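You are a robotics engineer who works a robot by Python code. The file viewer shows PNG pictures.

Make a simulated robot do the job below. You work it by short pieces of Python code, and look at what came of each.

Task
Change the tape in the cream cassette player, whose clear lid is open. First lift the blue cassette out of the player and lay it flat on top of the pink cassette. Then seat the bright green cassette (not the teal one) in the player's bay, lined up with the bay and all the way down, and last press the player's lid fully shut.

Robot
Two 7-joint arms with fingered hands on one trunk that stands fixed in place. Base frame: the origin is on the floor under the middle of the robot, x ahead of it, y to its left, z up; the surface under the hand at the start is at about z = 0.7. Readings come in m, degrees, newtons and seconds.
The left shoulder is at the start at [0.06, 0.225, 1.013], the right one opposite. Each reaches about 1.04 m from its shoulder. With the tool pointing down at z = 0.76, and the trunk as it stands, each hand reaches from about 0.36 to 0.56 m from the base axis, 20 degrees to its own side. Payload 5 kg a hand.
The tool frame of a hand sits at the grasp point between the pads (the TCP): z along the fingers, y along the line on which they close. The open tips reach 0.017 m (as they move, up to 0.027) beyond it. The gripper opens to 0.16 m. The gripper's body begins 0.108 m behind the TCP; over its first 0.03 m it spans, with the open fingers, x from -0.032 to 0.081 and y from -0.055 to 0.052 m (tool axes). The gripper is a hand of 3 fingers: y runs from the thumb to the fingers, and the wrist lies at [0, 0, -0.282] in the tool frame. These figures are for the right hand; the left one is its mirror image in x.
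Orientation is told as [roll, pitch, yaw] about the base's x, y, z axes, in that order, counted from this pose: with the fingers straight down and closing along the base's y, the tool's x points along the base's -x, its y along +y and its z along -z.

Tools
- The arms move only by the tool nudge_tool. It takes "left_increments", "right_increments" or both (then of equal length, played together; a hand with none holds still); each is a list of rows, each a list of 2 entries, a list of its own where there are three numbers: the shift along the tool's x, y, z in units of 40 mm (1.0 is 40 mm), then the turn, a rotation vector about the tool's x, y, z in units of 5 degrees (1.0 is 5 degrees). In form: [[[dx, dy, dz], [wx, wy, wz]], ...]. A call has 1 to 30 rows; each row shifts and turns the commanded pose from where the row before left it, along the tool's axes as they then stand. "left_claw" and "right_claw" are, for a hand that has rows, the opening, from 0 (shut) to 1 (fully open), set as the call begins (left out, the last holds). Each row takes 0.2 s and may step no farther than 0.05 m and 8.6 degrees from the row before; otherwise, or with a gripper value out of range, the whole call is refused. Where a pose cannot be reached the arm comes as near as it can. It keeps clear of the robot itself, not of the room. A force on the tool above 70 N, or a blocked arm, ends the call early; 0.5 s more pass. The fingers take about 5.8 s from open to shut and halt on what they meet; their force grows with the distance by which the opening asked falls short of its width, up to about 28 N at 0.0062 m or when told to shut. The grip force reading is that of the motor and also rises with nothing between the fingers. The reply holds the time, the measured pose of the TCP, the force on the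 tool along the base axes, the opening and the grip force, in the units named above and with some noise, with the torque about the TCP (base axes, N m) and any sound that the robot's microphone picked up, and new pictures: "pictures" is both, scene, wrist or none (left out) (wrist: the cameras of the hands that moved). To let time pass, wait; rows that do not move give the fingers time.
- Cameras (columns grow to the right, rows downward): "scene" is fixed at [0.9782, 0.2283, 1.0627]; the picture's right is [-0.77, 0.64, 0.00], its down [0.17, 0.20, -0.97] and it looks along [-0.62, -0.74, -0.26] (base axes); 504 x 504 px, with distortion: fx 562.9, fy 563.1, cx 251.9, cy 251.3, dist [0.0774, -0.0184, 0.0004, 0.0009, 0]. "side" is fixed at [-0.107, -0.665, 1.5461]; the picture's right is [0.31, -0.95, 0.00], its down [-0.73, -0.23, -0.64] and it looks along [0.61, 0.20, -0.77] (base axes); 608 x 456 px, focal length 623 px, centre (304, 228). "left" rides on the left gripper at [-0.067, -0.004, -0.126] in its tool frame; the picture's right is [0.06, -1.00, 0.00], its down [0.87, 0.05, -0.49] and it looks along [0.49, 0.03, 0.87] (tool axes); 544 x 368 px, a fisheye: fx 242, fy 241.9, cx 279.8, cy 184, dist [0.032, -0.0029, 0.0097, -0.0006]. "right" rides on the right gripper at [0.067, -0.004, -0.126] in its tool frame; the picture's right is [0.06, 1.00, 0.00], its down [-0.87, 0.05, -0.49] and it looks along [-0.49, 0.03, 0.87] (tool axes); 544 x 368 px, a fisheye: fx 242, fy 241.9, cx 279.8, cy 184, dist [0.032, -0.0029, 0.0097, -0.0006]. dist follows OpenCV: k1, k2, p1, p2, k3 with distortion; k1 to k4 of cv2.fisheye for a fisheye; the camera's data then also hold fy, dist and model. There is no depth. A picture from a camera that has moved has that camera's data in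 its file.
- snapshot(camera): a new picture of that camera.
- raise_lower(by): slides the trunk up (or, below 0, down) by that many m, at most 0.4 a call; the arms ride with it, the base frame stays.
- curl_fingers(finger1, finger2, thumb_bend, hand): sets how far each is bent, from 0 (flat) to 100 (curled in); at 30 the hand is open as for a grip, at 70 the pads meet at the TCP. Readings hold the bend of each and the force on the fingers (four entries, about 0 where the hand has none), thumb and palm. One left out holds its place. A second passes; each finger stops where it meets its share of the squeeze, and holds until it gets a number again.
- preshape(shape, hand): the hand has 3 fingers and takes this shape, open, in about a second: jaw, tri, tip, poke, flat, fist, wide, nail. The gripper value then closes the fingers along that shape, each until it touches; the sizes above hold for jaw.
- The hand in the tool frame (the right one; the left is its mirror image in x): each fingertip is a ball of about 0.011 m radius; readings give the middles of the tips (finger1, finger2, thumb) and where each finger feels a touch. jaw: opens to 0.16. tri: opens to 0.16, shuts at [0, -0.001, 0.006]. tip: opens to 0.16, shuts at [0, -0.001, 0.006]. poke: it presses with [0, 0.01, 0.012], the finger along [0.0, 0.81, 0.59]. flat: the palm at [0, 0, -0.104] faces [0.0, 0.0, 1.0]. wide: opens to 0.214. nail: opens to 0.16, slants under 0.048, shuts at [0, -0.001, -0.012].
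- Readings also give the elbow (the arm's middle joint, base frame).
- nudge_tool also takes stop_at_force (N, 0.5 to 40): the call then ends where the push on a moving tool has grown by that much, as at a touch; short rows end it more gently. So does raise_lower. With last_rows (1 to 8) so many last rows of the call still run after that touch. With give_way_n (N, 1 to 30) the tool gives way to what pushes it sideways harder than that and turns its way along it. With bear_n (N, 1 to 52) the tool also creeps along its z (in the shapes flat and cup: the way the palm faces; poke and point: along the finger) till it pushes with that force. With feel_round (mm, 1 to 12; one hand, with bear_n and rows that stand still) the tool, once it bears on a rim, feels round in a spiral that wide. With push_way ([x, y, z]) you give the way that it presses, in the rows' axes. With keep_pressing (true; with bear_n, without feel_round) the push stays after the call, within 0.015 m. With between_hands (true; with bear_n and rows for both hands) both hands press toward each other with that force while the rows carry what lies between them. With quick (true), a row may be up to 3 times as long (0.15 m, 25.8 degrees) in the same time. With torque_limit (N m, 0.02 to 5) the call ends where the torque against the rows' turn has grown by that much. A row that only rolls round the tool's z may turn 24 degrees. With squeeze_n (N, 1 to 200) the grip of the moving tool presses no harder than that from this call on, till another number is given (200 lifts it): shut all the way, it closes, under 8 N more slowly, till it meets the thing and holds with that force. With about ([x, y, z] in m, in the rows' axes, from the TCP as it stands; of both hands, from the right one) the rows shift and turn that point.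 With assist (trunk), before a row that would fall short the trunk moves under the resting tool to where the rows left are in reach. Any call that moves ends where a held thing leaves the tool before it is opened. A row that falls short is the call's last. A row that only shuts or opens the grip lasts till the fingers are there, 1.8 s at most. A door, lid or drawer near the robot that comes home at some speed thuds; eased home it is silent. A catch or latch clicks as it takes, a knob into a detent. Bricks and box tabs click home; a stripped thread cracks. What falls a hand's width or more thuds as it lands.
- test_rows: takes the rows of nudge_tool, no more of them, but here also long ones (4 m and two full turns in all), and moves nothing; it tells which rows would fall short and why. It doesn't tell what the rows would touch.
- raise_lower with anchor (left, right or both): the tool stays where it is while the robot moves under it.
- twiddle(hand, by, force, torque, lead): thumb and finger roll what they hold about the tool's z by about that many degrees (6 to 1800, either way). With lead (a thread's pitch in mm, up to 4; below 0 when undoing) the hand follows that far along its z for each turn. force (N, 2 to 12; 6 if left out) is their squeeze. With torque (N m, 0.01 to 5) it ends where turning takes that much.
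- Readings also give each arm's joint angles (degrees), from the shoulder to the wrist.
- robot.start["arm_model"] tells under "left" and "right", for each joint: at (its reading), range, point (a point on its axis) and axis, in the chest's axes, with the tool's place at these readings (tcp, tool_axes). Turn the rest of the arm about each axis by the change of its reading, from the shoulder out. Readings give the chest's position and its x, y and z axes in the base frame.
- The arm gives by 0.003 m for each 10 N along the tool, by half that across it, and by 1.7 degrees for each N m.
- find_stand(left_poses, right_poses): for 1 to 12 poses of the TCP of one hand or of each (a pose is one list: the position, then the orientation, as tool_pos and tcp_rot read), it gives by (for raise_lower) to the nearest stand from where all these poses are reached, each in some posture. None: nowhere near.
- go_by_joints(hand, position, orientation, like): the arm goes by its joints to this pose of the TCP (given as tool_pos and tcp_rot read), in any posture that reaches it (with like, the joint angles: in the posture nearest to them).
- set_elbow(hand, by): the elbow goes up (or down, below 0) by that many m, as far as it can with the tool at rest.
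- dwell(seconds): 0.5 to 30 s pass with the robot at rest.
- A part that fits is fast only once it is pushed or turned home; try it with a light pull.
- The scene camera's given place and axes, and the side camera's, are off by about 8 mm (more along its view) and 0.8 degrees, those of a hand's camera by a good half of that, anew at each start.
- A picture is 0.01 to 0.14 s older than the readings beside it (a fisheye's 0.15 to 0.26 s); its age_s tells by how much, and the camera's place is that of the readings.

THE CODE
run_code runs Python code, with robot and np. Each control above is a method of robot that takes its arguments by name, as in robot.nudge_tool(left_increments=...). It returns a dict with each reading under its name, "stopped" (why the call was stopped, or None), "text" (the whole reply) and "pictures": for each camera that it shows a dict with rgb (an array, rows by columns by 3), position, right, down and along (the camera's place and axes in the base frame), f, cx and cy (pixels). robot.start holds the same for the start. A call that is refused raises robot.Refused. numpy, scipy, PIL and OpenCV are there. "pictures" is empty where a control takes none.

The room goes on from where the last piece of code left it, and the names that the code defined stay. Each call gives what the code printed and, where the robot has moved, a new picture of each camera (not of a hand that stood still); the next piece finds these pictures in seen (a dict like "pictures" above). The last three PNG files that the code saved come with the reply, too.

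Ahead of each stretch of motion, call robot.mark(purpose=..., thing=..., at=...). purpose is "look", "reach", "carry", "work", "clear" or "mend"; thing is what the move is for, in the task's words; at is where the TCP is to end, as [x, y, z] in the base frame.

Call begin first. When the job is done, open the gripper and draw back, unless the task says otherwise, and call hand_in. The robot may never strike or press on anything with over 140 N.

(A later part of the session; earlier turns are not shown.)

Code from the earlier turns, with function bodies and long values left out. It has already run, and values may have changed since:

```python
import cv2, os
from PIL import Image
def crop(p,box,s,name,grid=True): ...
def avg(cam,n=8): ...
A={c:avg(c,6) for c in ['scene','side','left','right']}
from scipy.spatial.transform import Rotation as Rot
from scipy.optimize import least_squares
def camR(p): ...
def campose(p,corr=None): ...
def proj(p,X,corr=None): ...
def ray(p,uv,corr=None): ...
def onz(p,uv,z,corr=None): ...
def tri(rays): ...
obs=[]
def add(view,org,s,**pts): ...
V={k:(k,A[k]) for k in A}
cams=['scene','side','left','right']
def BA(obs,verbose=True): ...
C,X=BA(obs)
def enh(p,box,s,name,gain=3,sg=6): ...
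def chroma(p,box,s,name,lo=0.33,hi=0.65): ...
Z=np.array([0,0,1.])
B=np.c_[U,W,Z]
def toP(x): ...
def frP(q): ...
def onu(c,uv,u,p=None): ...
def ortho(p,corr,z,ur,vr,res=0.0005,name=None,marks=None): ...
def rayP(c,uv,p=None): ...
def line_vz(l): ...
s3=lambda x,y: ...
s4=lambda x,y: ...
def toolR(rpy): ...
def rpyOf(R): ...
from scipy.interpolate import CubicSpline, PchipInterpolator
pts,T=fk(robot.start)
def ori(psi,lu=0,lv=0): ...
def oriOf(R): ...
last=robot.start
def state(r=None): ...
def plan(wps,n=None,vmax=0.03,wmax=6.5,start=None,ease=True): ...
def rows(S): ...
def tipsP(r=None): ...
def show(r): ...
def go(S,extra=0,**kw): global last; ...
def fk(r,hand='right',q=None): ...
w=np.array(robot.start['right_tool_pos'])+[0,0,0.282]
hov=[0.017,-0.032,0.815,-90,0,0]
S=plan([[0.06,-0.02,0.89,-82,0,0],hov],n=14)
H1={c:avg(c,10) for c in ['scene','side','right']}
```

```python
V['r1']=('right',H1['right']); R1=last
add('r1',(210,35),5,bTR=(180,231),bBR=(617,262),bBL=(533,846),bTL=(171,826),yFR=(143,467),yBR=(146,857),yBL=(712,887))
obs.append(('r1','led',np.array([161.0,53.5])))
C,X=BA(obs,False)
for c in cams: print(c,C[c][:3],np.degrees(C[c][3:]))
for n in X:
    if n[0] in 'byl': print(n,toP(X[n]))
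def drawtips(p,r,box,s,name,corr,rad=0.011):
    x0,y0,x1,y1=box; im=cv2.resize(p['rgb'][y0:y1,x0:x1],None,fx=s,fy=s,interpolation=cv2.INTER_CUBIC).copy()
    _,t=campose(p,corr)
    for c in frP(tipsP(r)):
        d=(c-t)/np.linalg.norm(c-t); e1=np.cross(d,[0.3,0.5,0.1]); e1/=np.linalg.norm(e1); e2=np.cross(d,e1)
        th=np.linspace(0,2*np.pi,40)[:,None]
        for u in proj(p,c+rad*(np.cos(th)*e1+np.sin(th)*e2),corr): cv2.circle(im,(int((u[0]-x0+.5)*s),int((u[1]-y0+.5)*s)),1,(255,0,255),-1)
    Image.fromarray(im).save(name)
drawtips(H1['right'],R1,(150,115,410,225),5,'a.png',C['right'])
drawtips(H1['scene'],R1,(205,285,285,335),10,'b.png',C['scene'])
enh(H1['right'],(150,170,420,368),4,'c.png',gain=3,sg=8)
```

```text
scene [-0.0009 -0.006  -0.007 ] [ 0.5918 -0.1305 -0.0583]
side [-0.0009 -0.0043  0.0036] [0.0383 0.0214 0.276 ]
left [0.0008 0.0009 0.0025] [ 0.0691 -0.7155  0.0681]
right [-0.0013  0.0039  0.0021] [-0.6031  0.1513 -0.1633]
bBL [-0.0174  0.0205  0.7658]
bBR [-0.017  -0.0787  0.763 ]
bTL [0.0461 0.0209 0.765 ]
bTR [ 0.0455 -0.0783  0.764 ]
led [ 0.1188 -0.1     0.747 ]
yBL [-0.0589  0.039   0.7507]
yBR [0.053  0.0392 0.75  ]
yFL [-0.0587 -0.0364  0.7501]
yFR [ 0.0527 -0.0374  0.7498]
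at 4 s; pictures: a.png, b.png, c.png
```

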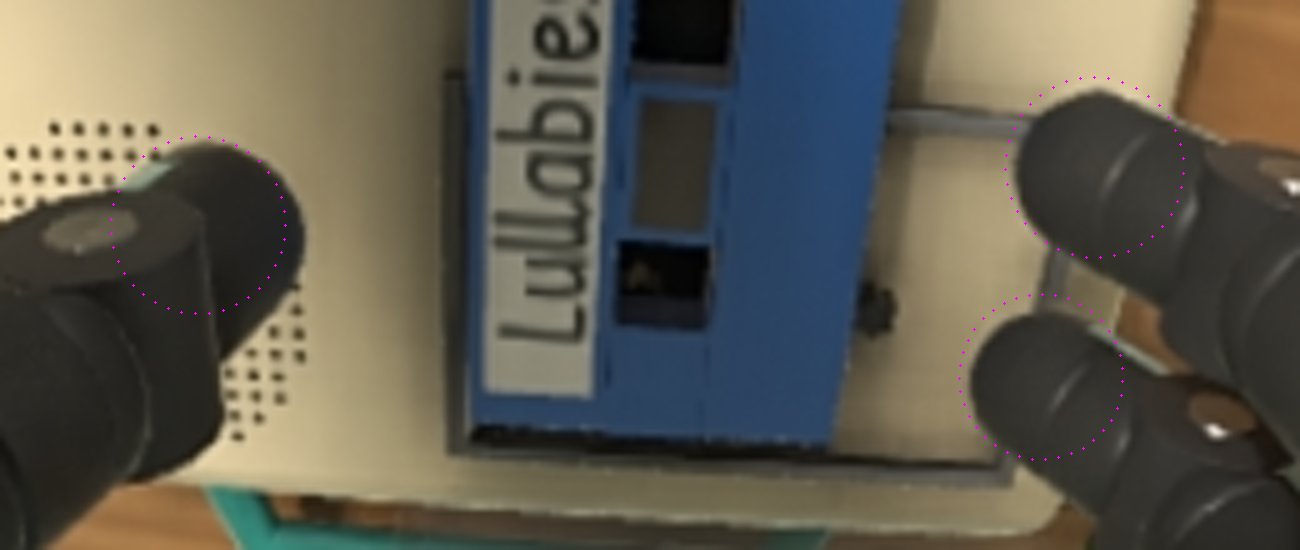

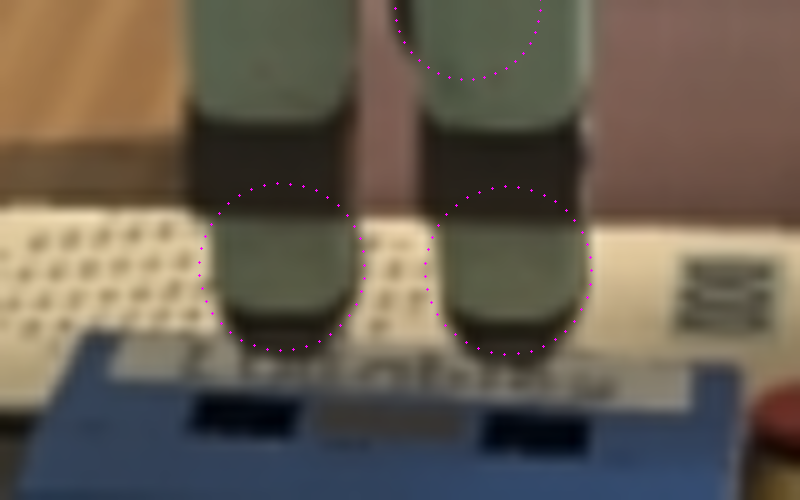

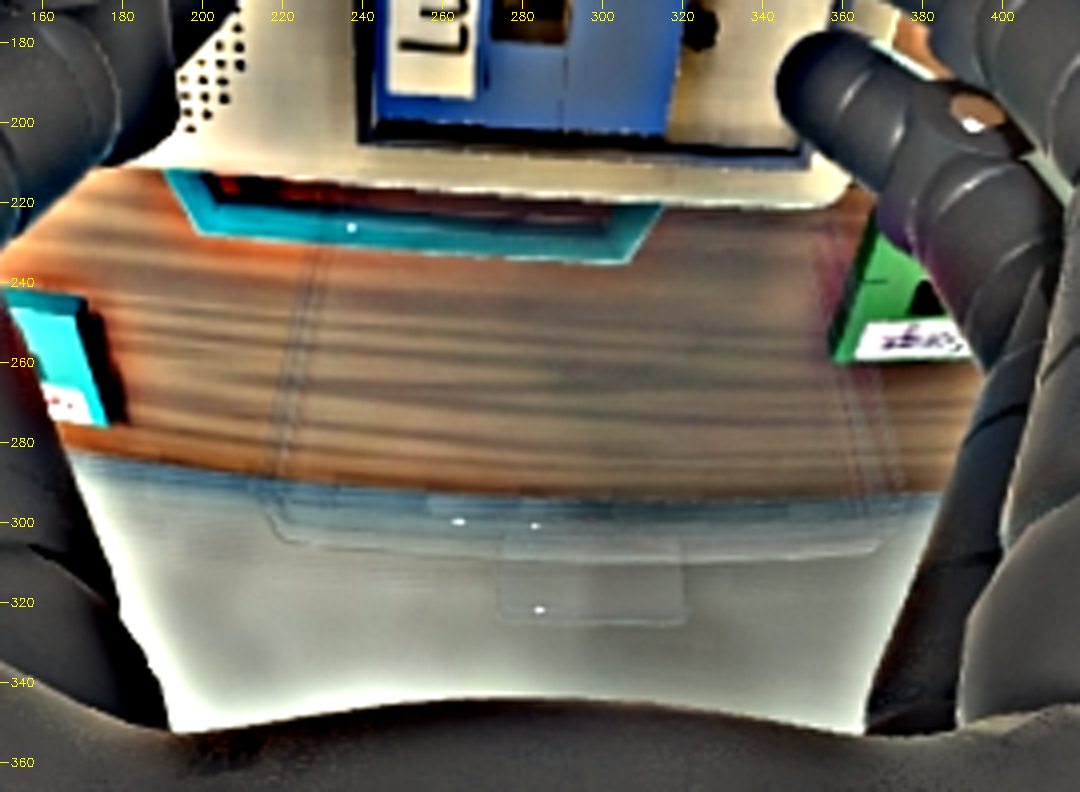

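```python
S=plan([[0.016,-0.032,0.7668,-90.2,0,-6]],n=8)
go(S,right_claw=0.48,stop_at_force=4);
if last['stopped'] is None:
    H2={c:avg(c,4) for c in ['scene','right']}
    crop(H2['scene'],(180,290,310,380),8,'a.png'); crop(H2['right'],(150,10,420,260),4,'b.png')
```

```text
t 6.5 stopped None 
state [  0.0149  -0.0309   0.7676 -90.2797   0.3703  -5.8019] F(uvz) [-0.2118  0.2125  0.6   ] w 0.0759 grip 0.1 [0.1, 0.1, 0.0, 0.0, 0.0, 0.0]
tips [[-0.0344, -0.0448, 0.7612], [-0.0334, -0.0153, 0.7635], [0.0655, -0.0309, 0.7622]] elbow [ 0.1902 -0.1963  1.3309] q [3.8, 25.0, -8.4, 123.1, -51.5, 33.9, -28.1]
right joints allow a turn about the tool's z of [350.0, -150.0]
at 6 s; pictures: scene, right, side, a.png, b.png
```

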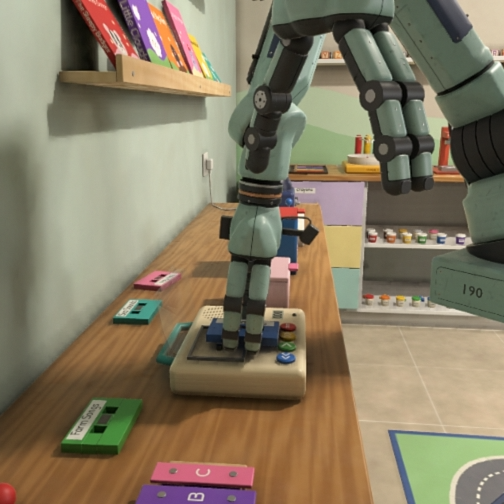

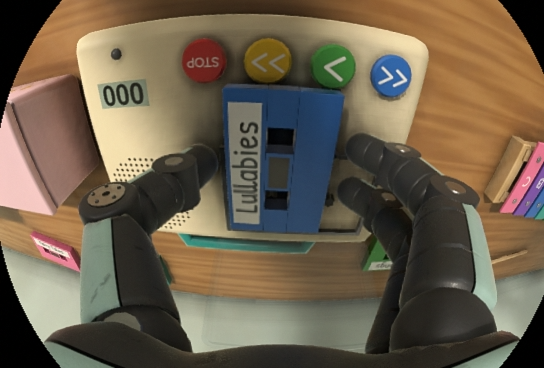

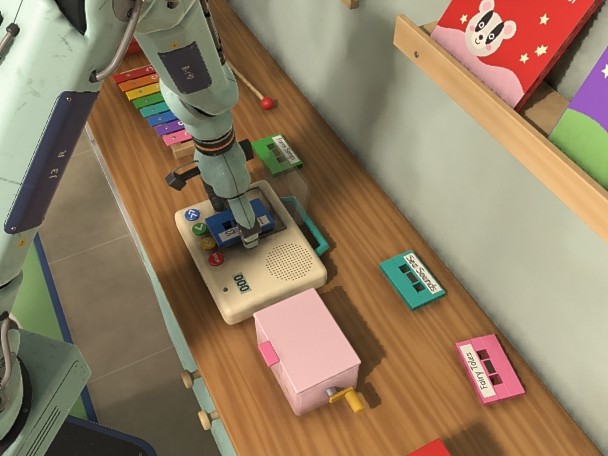

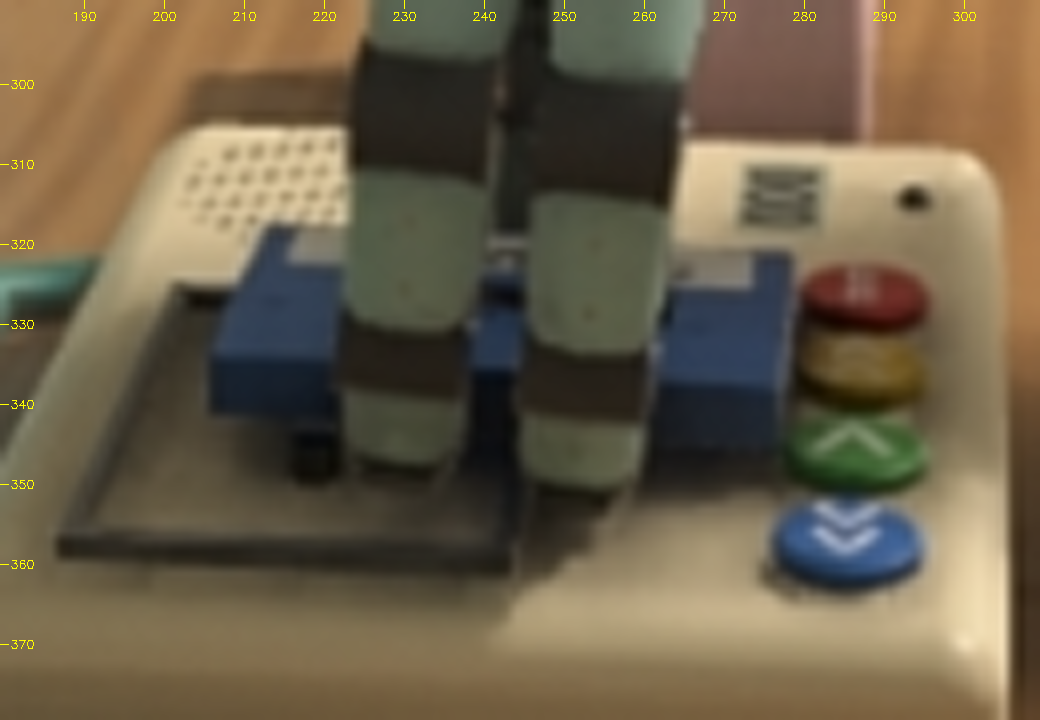

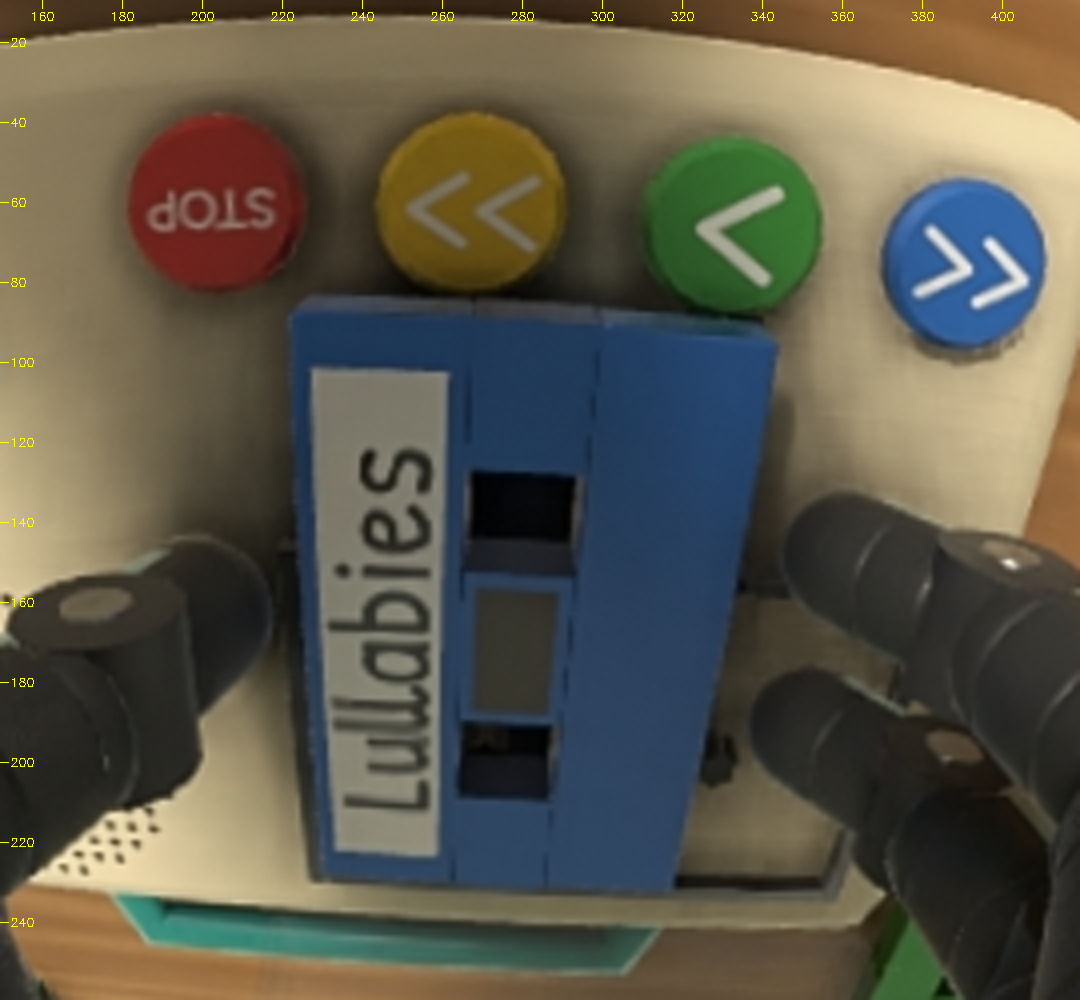

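```python
V['r2']=('right',H2['right']); R2=last
add('r2',(150,10),4,bTR=(290,316),bBR=(777,343),bBL=(673,891),bTL=(325,878),yBL=(836,903),yBR=(309,884))
obs.append(('r2','led',np.array([116.0,54.3])))
C,X=BA(obs,False)
for c in cams: print(c,C[c][:3],np.degrees(C[c][3:]))
for n in X: print(n,toP(X[n]))
for v,k,uv in obs:
    if v in('r1','r2'): print(v,k,(proj(V[v][1],X[k],C['right'])[0]-uv).round(1),end='; ')
drawtips(H2['right'],R2,(150,115,410,225),5,'a.png',C['right'])
```

```text
scene [-0.0002 -0.0106 -0.0022] [ 0.7785 -0.498   0.4474]
side [-0.0031 -0.0107  0.0122] [ 0.2866  0.257  -0.2996]
left [ 0.0013  0.0015 -0.0009] [ 0.3279 -0.1811  0.1008]
right [ 0.0046  0.0099 -0.0009] [-1.3413 -0.5328 -0.7729]
bBL [-0.02    0.0244  0.7754]
bBR [-0.0191 -0.0732  0.7719]
bTL [0.0427 0.0253 0.7755]
bTR [ 0.0425 -0.0727  0.773 ]
gBL [-0.2045  0.0891  0.7238]
gBR [-0.1073  0.0911  0.7247]
gTL [-0.2053  0.1519  0.7247]
gTR [-0.1083  0.1533  0.7257]
led [ 0.1151 -0.0935  0.7559]
pBL [0.4483 0.2205 0.7272]
pBR [0.3532 0.2413 0.727 ]
pTL [0.4348 0.1587 0.7269]
pTR [0.339  0.18   0.7252]
tBL [0.1607 0.1571 0.7239]
tBR [0.2586 0.157  0.7261]
tTL [0.1607 0.2197 0.7268]
tTR [0.2583 0.2208 0.7277]
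yBL [-0.0605  0.0429  0.7605]
yBR [0.0495 0.0436 0.7609]
yFL [-0.0605 -0.0315  0.7595]
yFR [ 0.0488 -0.0319  0.7583]
r1 bTR [-1.2  0.3]; r1 bBR [-1.1  0.4]; r1 bBL [-1.1 -0.1]; r1 bTL [-1.3 -0.3]; r1 yFR [0.1 0.8]; r1 yBR [-0.9  0.1]; r1 yBL [-1.1  0.6]; r1 led [-1.   0.2]; r2 bTR [ 0.9 -0. ]; r2 bBR [ 0.7 -0.2]; r2 bBL [0.6 0.1]; r2 bTL [ 0.6 -0.5]; r2 yBL [ 1.  -0.2]; r2 yBR [ 0.9 -0.6]; r2 led [ 0.2 -0.3];
at 6 s; pictures: a.png
```

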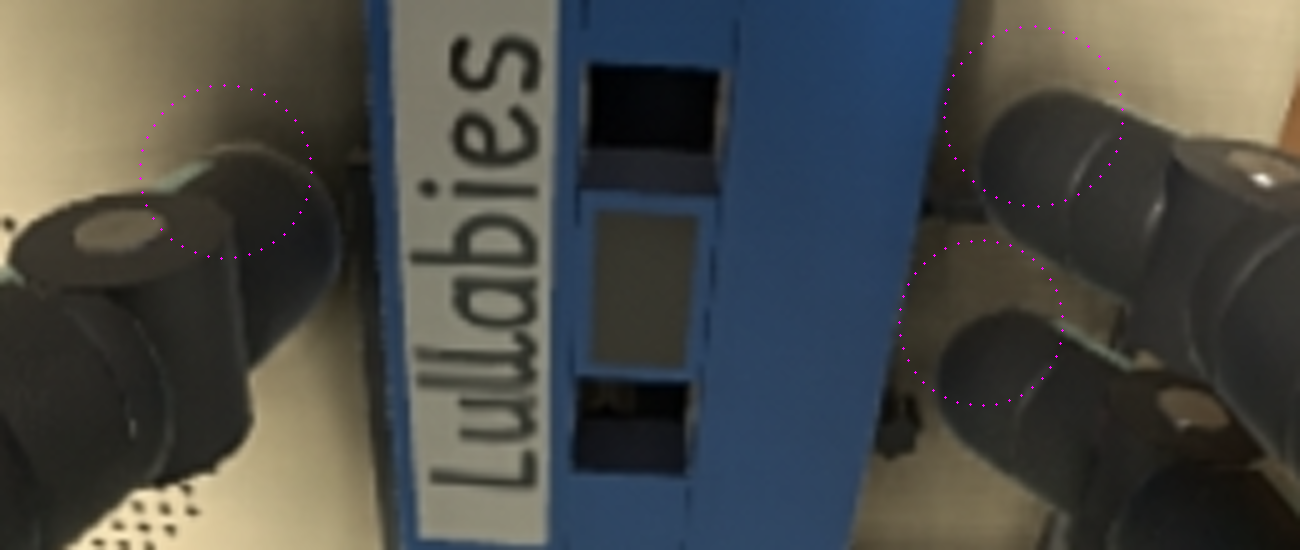

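```python
fixed=[]  # (view, world point, pixel, sigma)
C1=np.r_[-0.0013,0.0039,0.0021,np.radians([-0.6031,0.1513,-0.1633])]
for c,dv in zip(frP(tipsP(R1)),[(2.2,2.5),(2.0,3.0),(3.3,1.2)]):
    fixed.append(('r1',c,proj(H1['right'],c,C1)[0]+dv,1.5))
Cs=np.r_[-0.0009,-0.006,-0.007,np.radians([0.5918,-0.1305,-0.0583])]
for c in frP(tipsP(R1))[:2]: fixed.append(('scene',c,proj(A['scene'],c,Cs)[0]+(0.4,1.0),1.0))
def BA(obs,dims=True):
    names=sorted({o[1] for o in obs if sum(q[1]==o[1] for q in obs)>1})
    X0=np.array([tri([ray(V[v][1],uv) for v,k,uv in obs if k==n]) for n in names])
    sig={'scene':(0.006,0.010),'side':(0.006,0.010),'left':(0.003,0.006),'right':(0.003,0.006)}
    hv=[v for v in V if V[v][0]=='right']; nh=6*len(hv)
    byv={v:([names.index(k) for vv,k,uv in obs if vv==v and k in names],np.array([uv for vv,k,uv in obs if vv==v and k in names])) for v in V}
    def unpack(x): return dict(zip(cams,x[:24].reshape(4,6))),dict(zip(hv,x[24:24+nh].reshape(-1,6))),x[24+nh:].reshape(-1,3)
    def res(x):
        C,D,Xa=unpack(x); X=dict(zip(names,Xa)); r=[]
        for v,(ix,uv) in byv.items():
            if len(ix): r+=list(((proj(V[v][1],Xa[ix],C[V[v][0]]+D.get(v,0))-uv)/0.5).ravel())
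        for v,p,uv,s in fixed: r+=list((proj(V[v][1],p,C[V[v][0]])[0]-uv)/s)
        for c in cams: r+=list(C[c][:3]/sig[c][0])+list(C[c][3:]/sig[c][1])
        for v in hv: r+=list(D[v][:3]/0.001)+list(D[v][3:]/0.003)
        if dims:
            for c in 'gtpb':
                r+=[(np.linalg.norm(X[c+'TL']-X[c+'TR'])-0.1)/0.001,(np.linalg.norm(X[c+'BL']-X[c+'BR'])-0.1)/0.001]
        zs=np.array([X[c+k][2] for c in 'gtp' for k in ['TL','TR','BL','BR']]); r+=list((zs-zs.mean())/0.0003)
        zs=np.array([X['y'+k][2] for k in ['FL','FR','BL','BR']]); r+=list((zs-zs.mean())/0.0003)
        return np.array(r)
    s=least_squares(res,np.r_[np.zeros(24+nh),X0.ravel()],x_scale=0.01)
    C,D,Xa=unpack(s.x); print('chi',np.sqrt(np.mean(s.fun**2)))
    return C,D,dict(zip(names,Xa))
def summ():
    for c in cams: print(c,C[c][:3],np.degrees(C[c][3:]))
    for c in D: print(c,D[c][:3],np.degrees(D[c][3:]))
    for c,ks in [(c,['TL','TR','BR','BL']) for c in 'gtpb']+[('y',['BL','BR','FR','FL'])]:
        q=[toP(X[c+k]) for k in ks]; ax=(q[1]-q[0]+q[2]-q[3])/2; ay=(q[0]-q[3]+q[1]-q[2])/2
        print(c,np.mean(q,0),np.round([np.linalg.norm(ax),np.linalg.norm(ay),np.degrees(np.arctan2(ax[1],ax[0])),np.degrees(np.arctan2(ay[1],ay[0]))-90,ax[2],ay[2]],4))
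C,D,X=BA(obs); summ(); print(toP(X['led']))
drawtips(H2['right'],R2,(150,115,410,225),5,'a.png',C['right'])
drawtips(H2['scene'],R2,(195,310,295,370),10,'b.png',C['scene'])
```

```text
chi 0.7028823693905095
scene [-0.0002 -0.0069 -0.0079] [ 0.5968 -0.1825 -0.2115]
side [ 0.001  -0.0043 -0.0018] [-0.0615  0.0008  0.2459]
left [0.0016 0.0029 0.0023] [ 0.0523 -0.6769 -0.0553]
right [-0.0025  0.0033  0.0012] [-0.367   0.0078 -0.2507]
right [-0.0003  0.0001 -0.001 ] [-0.153   0.0612 -0.0159]
r1 [-0.0005  0.0009  0.001 ] [-0.0746 -0.0797  0.0128]
r2 [ 0.001  -0.0004  0.0001] [ 0.1114  0.0621 -0.0199]
g [-0.1533  0.1187  0.7125] [0.0993 0.0636 0.964  0.5974 0.0002 0.    ]
t [0.2186 0.1862 0.7125] [ 0.0996  0.0645  0.3132 -0.1322  0.0002  0.0002]
p [0.4061 0.1975 0.7125] [   0.0997    0.0643  167.6317 -192.826    -0.0001   -0.    ]
b [ 0.0167 -0.0289  0.7643] [  0.0996   0.0633 -90.0052 -89.5981  -0.0014   0.0003]
y [-0.0006  0.0011  0.7499] [ 0.1118  0.0764 -0.1916 -0.1494 -0.0001  0.    ]
[ 0.1214 -0.1002  0.7468]
at 6 s; pictures: a.png, b.png
```

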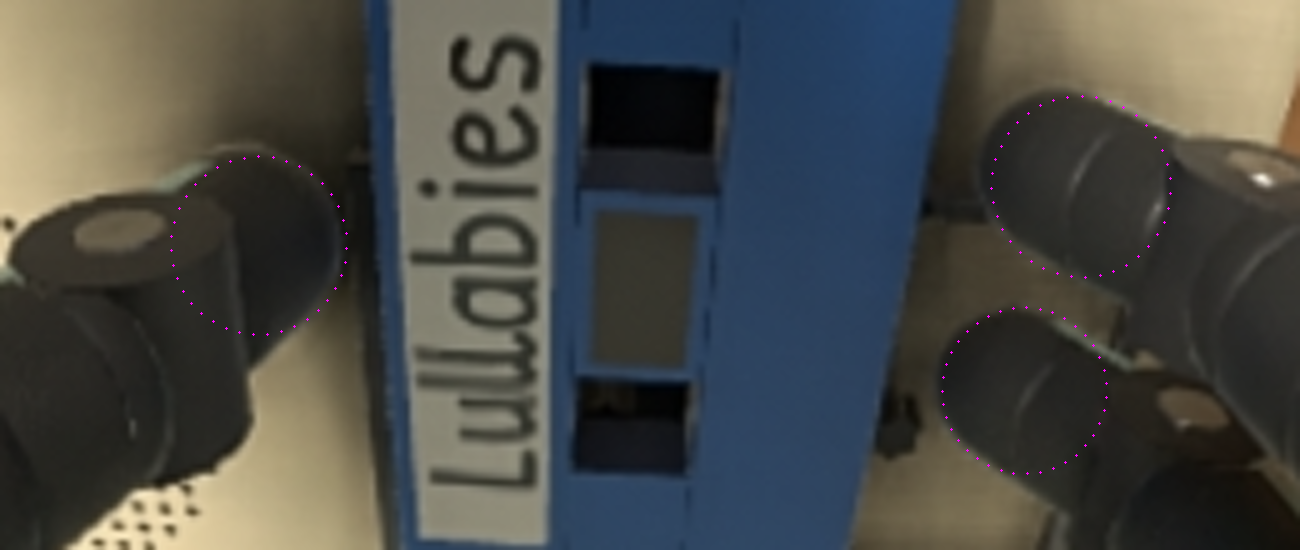

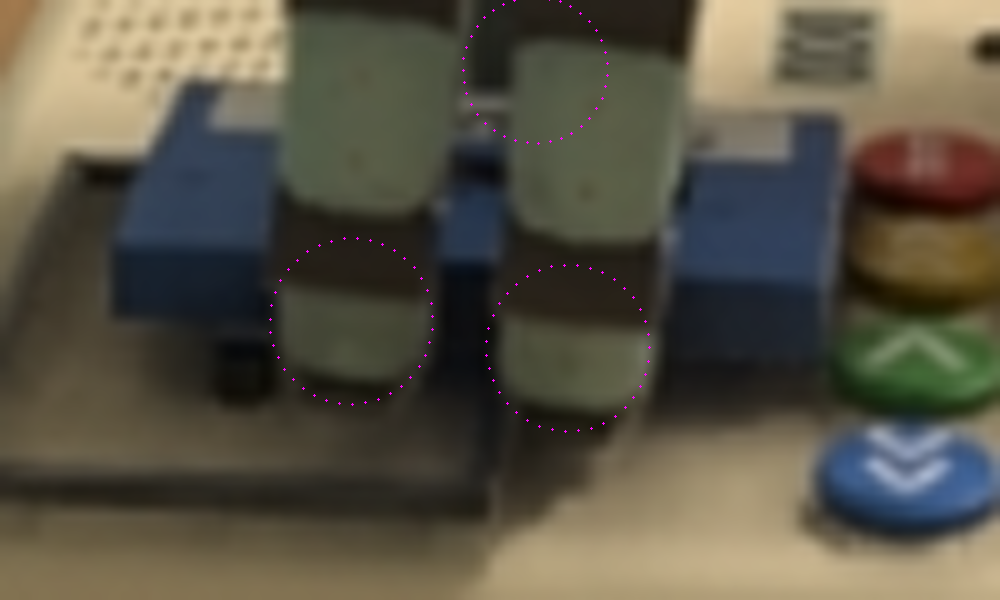

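```python
s=state(); t=s+[0.001,0,-0.001,0,0,0]
go(plan([t],n=1),extra=3,right_claw=0.0,squeeze_n=12);
```

```text
t 7.8 stopped None 
state [  0.0158  -0.0323   0.7657 -90.2797   0.3703  -5.8019] F(uvz) [ 0.2841  0.7066 -0.7   ] w 0.0601 grip 12.2 [4.7, 4.8, 0.0, 0.0, 9.5, 0.1]
tips [[-0.0245, -0.047, 0.7583], [-0.024, -0.0152, 0.7615], [0.0572, -0.0327, 0.7612]] elbow [ 0.1901 -0.1964  1.331 ] q [3.8, 24.9, -8.5, 123.4, -51.6, 33.6, -27.9]
left_mean force [0.07, 0.18, -0.06]
right_mean force [-0.04, 0.16, -0.1]
right_touch [[0.0146, 0.0316, 0.0068], [-0.0159, 0.032, 0.0061], [-0.0001, -0.032, 0.0043]]
right joints allow a turn about the tool's z of [350.0, -150.0]
at 8 s; pictures: scene, right, side
```

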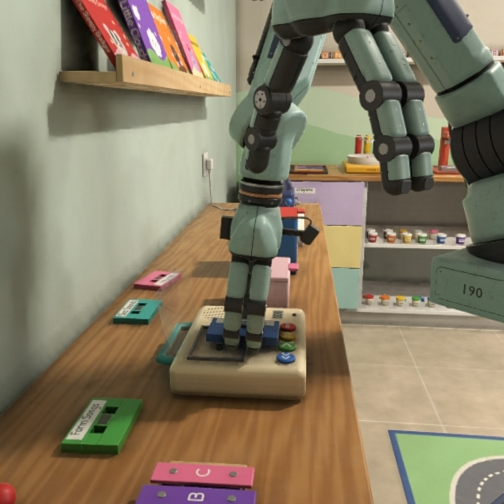

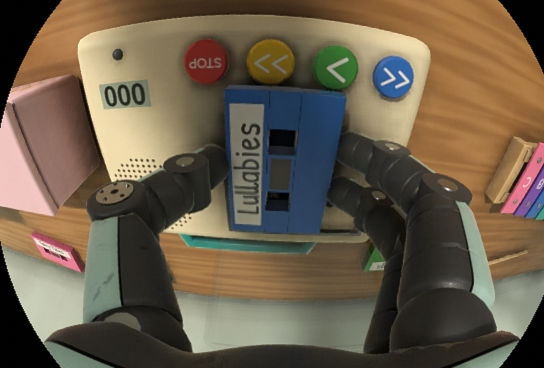

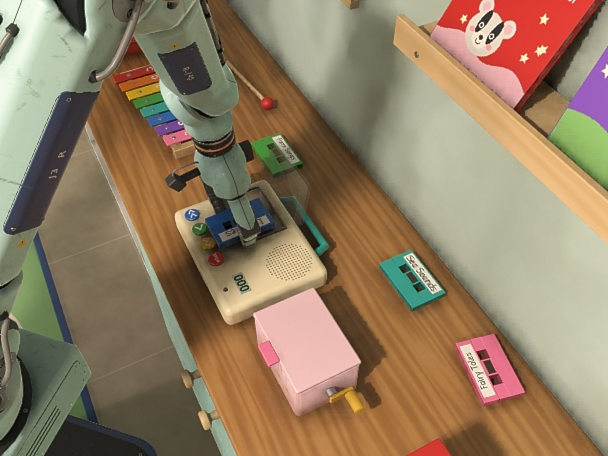

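```python
robot.mark(purpose='carry',thing='blue cassette',at=list(map(float,frP([0.405,0.191,0.726]))))
S=plan([[0.017,-0.033,0.795,-90.3,0.3,-5.8],[0.07,-0.032,0.818,-91,0,-5.8],[0.18,0.0,0.822,-95,-0.5,-5.6],[0.27,0.072,0.812,-99,-0.8,-5.5],[0.345,0.125,0.770,-102,-1,-5.4],[0.399,0.178,0.744,-102.6,-1,-5.3]],n=22)
print(S.round(3))
go(S);
H3={c:avg(c,8) for c in ['scene','right','side']}; R3=last
crop(H3['scene'],(90,40,260,320),4,'a.png'); crop(H3['right'],(150,60,420,290),4,'b.png'); crop(H3['side'],(410,270,560,430),6,'c.png')
```

```text
[[   0.016   -0.032    0.766  -90.28     0.37    -5.802]
 [   0.016   -0.033    0.774  -90.281    0.359   -5.801]
 [   0.017   -0.033    0.79   -90.293    0.32    -5.8  ]
 [   0.027   -0.033    0.806  -90.416    0.217   -5.8  ]
 [   0.056   -0.032    0.816  -90.776    0.07    -5.8  ]
 [   0.082   -0.031    0.819  -91.256   -0.059   -5.795]
 [   0.107   -0.027    0.82   -92.023   -0.182   -5.758]
 [   0.132   -0.019    0.821  -92.995   -0.3     -5.702]
 [   0.157   -0.01     0.822  -94.034   -0.408   -5.643]
 [   0.18     0.       0.822  -95.003   -0.5     -5.6  ]
 [   0.201    0.013    0.821  -95.901   -0.578   -5.574]
 [   0.221    0.029    0.82   -96.808   -0.648   -5.552]
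 [   0.241    0.047    0.817  -97.703   -0.711   -5.532]
 [   0.26     0.064    0.814  -98.569   -0.77    -5.512]
 [   0.279    0.079    0.809  -99.41    -0.829   -5.489]
 [   0.299    0.092    0.8   -100.318   -0.896   -5.465]
 [   0.318    0.105    0.787 -101.171   -0.957   -5.44 ]
 [   0.336    0.118    0.775 -101.815   -0.995   -5.413]
 [   0.355    0.133    0.765 -102.156   -1.      -5.384]
 [   0.372    0.15     0.756 -102.411   -1.      -5.354]
 [   0.386    0.164    0.75  -102.554   -1.      -5.326]
 [   0.395    0.174    0.746 -102.596   -1.      -5.308]
 [   0.399    0.178    0.744 -102.6     -1.      -5.3  ]]
t 12.7 stopped None 
state [   0.3996    0.1786    0.7461 -102.3      -1.1717   -5.3738] F(uvz) [-0.212   0.0711 -0.8   ] w 0.059 grip 12.0 [5.4, 5.3, 0.1, 0.0, 10.7, 0.0]
tips [[0.3572, 0.1725, 0.7385], [0.3643, 0.2035, 0.7415], [0.4388, 0.1705, 0.7406]] elbow [ 0.3433 -0.136   1.2568] q [52.0, 30.1, -8.5, 88.3, -20.8, 45.1, -97.6]
right_touch [[0.0153, 0.032, 0.005], [-0.0147, 0.0323, 0.0057], [0.0, -0.0317, 0.0053]]
right joints allow a turn about the tool's z of [340.0, -90.0]
at 13 s; pictures: scene, right, side, a.png, b.png, c.png
```

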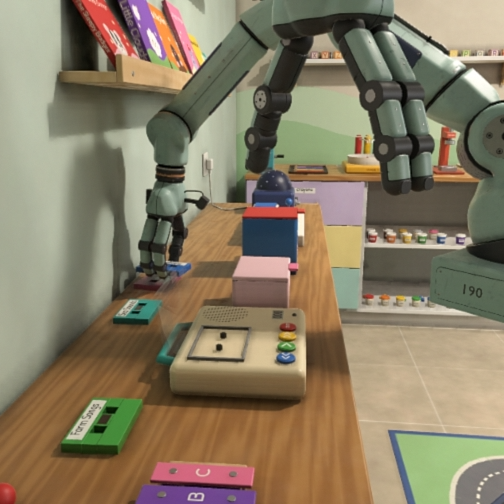

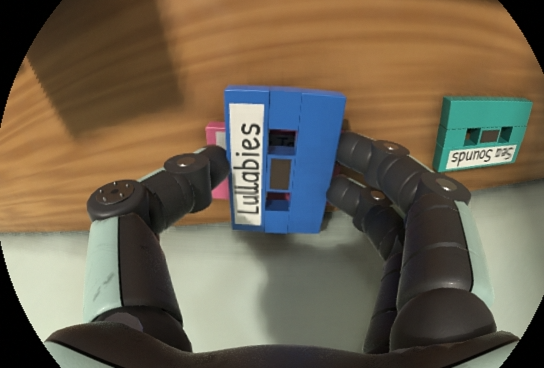

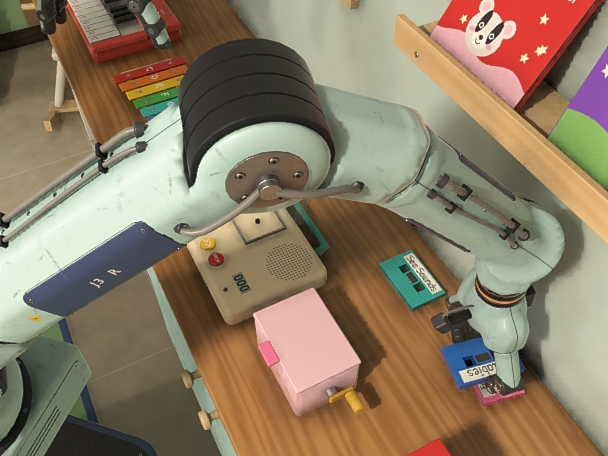

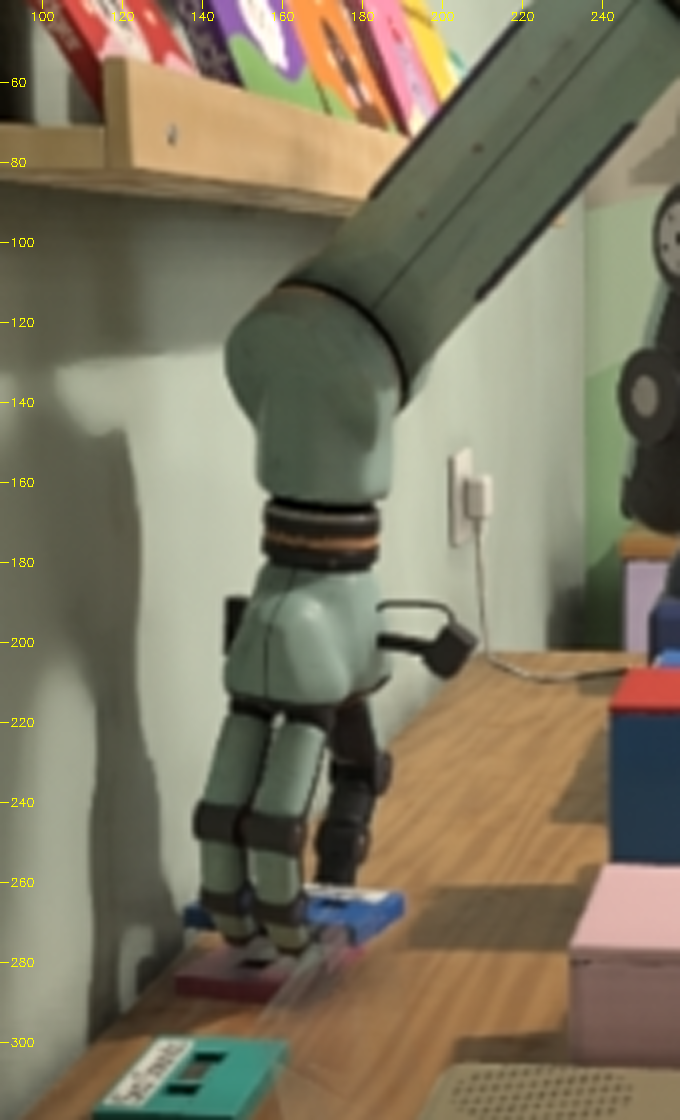

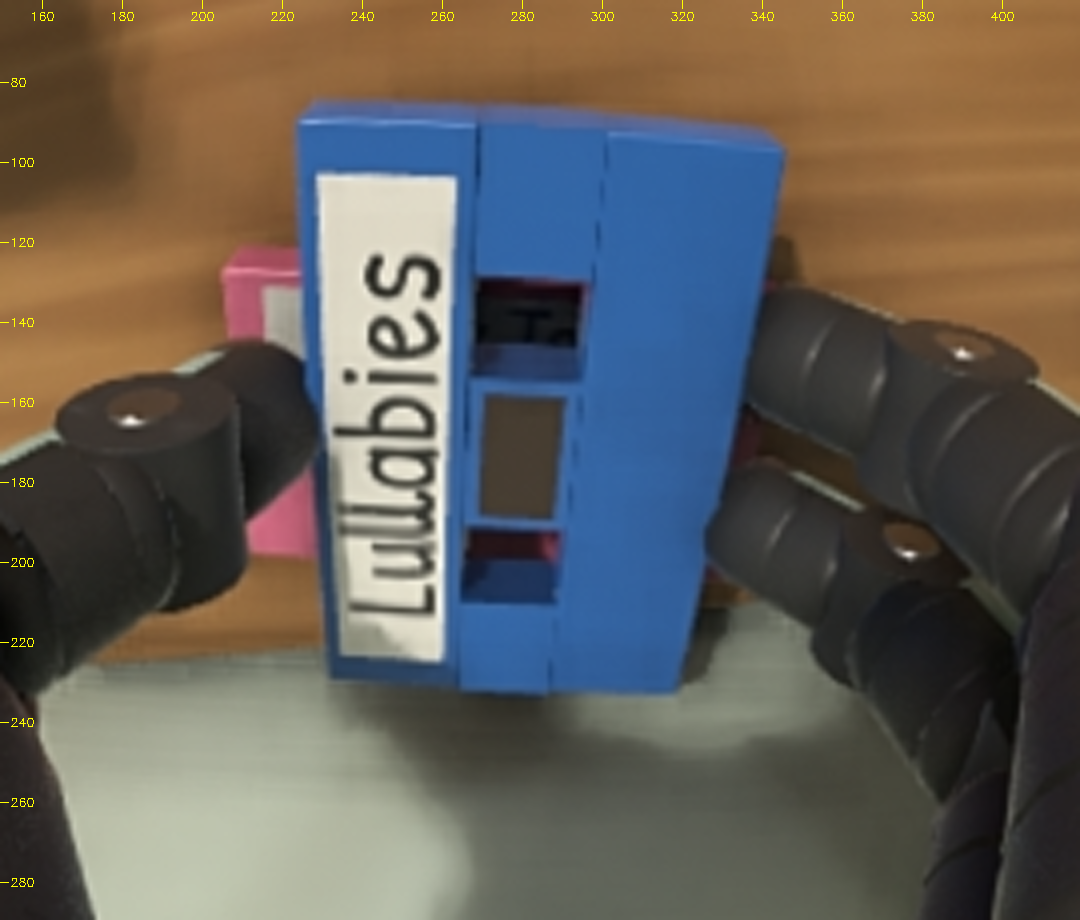

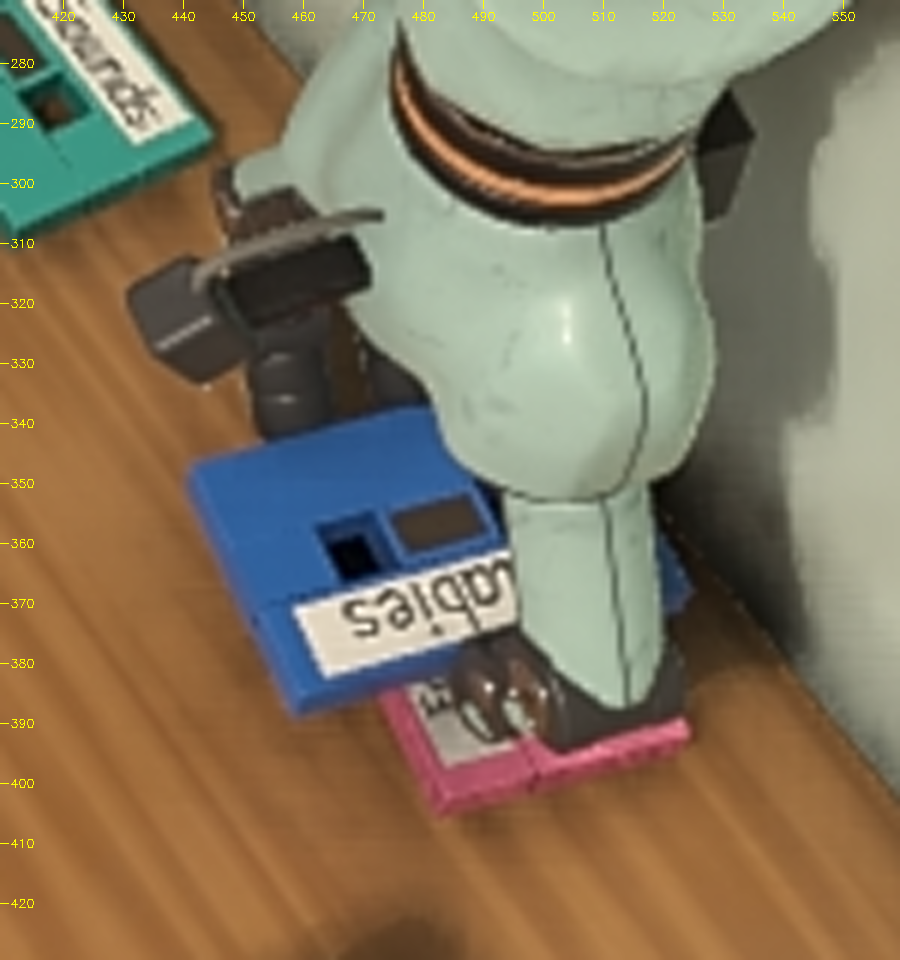

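```python
c4=lambda x,y:(150+x/4-.5,60+y/4-.5)
print('pTL',toP(onz(H3['right'],c4(222,270),0.7125,C['right'])),toP(X['pTL']))
print('p back edge',toP(onz(H3['right'],c4(250,555),0.7125,C['right'])),toP(X['pBL']))
for uv in [c4(110,660),c4(300,648),c4(740,603),(520,186),(30,233)]: print('wall',toP(onz(H3['right'],uv,0.7005,C['right'])))
for uv in [(446,98),(533,101),(518,168),(436,171)]: print('teal',toP(onz(H3['right'],uv,0.7125,C['right'])))
def caspose(p,uvs,corr,z0):
    # uvs: TL,TR,BR,BL ; returns top corners (player frame)
    M=np.array([[-.05,.032,0],[.05,.032,0],[.05,-.032,0],[-.05,-.032,0]])
    q=np.array([onz(p,uv,z0,corr) for uv in uvs]); ax=q[1]-q[0]
    f=lambda x:M@Rot.from_rotvec(x[3:]).as_matrix().T+x[:3]
    s=least_squares(lambda x:(proj(p,f(x),corr)-np.array(uvs)).ravel(),np.r_[q.mean(0),0,0,np.arctan2(ax[1],ax[0])])
    print('res',s.fun.round(2)); return toP(f(s.x))
q=caspose(H3['right'],[c4(331,677),c4(298,120),c4(785,151),c4(677,693)],C['right'],0.744); print(q,q.mean(0))
crop(H3['scene'],(170,300,300,380),8,'a.png')
```

```text
pTL [0.4503 0.1561 0.7125] [0.4477 0.1554 0.7126]
p back edge [0.4644 0.2181 0.7125] [0.4618 0.2182 0.7126]
wall [0.5201 0.2555 0.7005]
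wall [0.4673 0.2566 0.7005]
wall [0.3617 0.257  0.7005]
wall [0.1225 0.2647 0.7005]
wall [0.8349 0.2591 0.7005]
teal [0.2752 0.1536 0.7125]
teal [0.1703 0.155  0.7125]
teal [0.16   0.2272 0.7125]
teal [0.2725 0.2176 0.7125]
res [ 0.12  0.02 -0.01  0.01  0.03 -0.05 -0.14  0.03]
[[0.4432 0.2253 0.7433]
 [0.4223 0.1275 0.742 ]
 [0.3597 0.1409 0.7418]
 [0.3806 0.2386 0.7431]] [0.4014 0.1831 0.7425]
at 13 s; pictures: a.png
```

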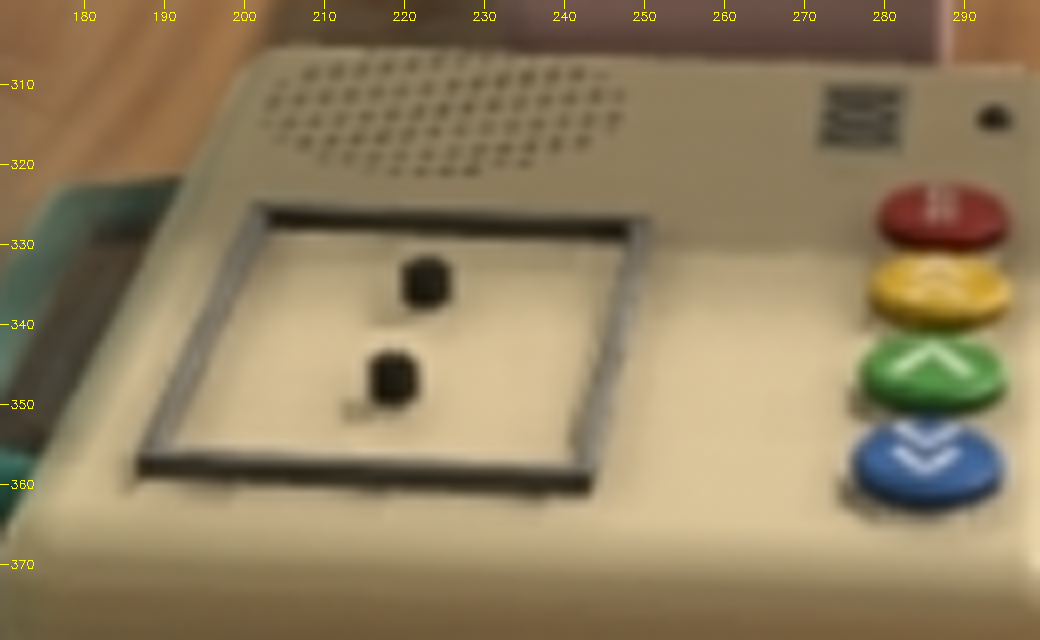

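```python
s=state()
S=plan([s+[0.0058,0.0112,-0.008,0,0.1,0.7],s+[0.006,0.0115,-0.012,0,0.1,0.8]],n=4,ease=False)
S=np.vstack([S]+[S[-1]+[0,0,-0.0015*k,0,0,0] for k in range(1,5)])
go(S,stop_at_force=2.5);
H4={c:avg(c,8) for c in ['scene','right']}
crop(H4['scene'],(120,245,200,305),12,'a.png'); crop(H4['right'],(150,60,420,290),4,'b.png')
```

```text
t 14.7 stopped stopped in row 7 (right hand): the force on the tool changed by as much as was asked; the commanded pose now lies on the row's line, as far along as the tool got 
state [   0.4051    0.1902    0.733  -102.4      -1.0737   -4.8834] F(uvz) [-0.8475  0.5672  1.    ] w 0.059 grip 11.8 [6.8, 5.4, 0.1, 0.0, 10.8, 0.0]
tips [[0.3626, 0.1842, 0.7256], [0.3698, 0.2151, 0.7282], [0.4442, 0.182, 0.7275]] elbow [ 0.3459 -0.1199  1.2384] q [52.9, 33.1, -8.1, 84.3, -20.8, 46.8, -98.9]
right_touch [[0.0159, 0.0333, 0.0093], [-0.0155, 0.033, 0.0057], [-0.0007, -0.0319, 0.0048]]
right joints allow a turn about the tool's z of [340.0, -90.0]
stopped in row 7 (right hand) the force on the tool changed by as much as was asked; the commanded pose now lies on the row's line, as far along as the tool got
at 15 s; pictures: scene, right, side, a.png, b.png
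```

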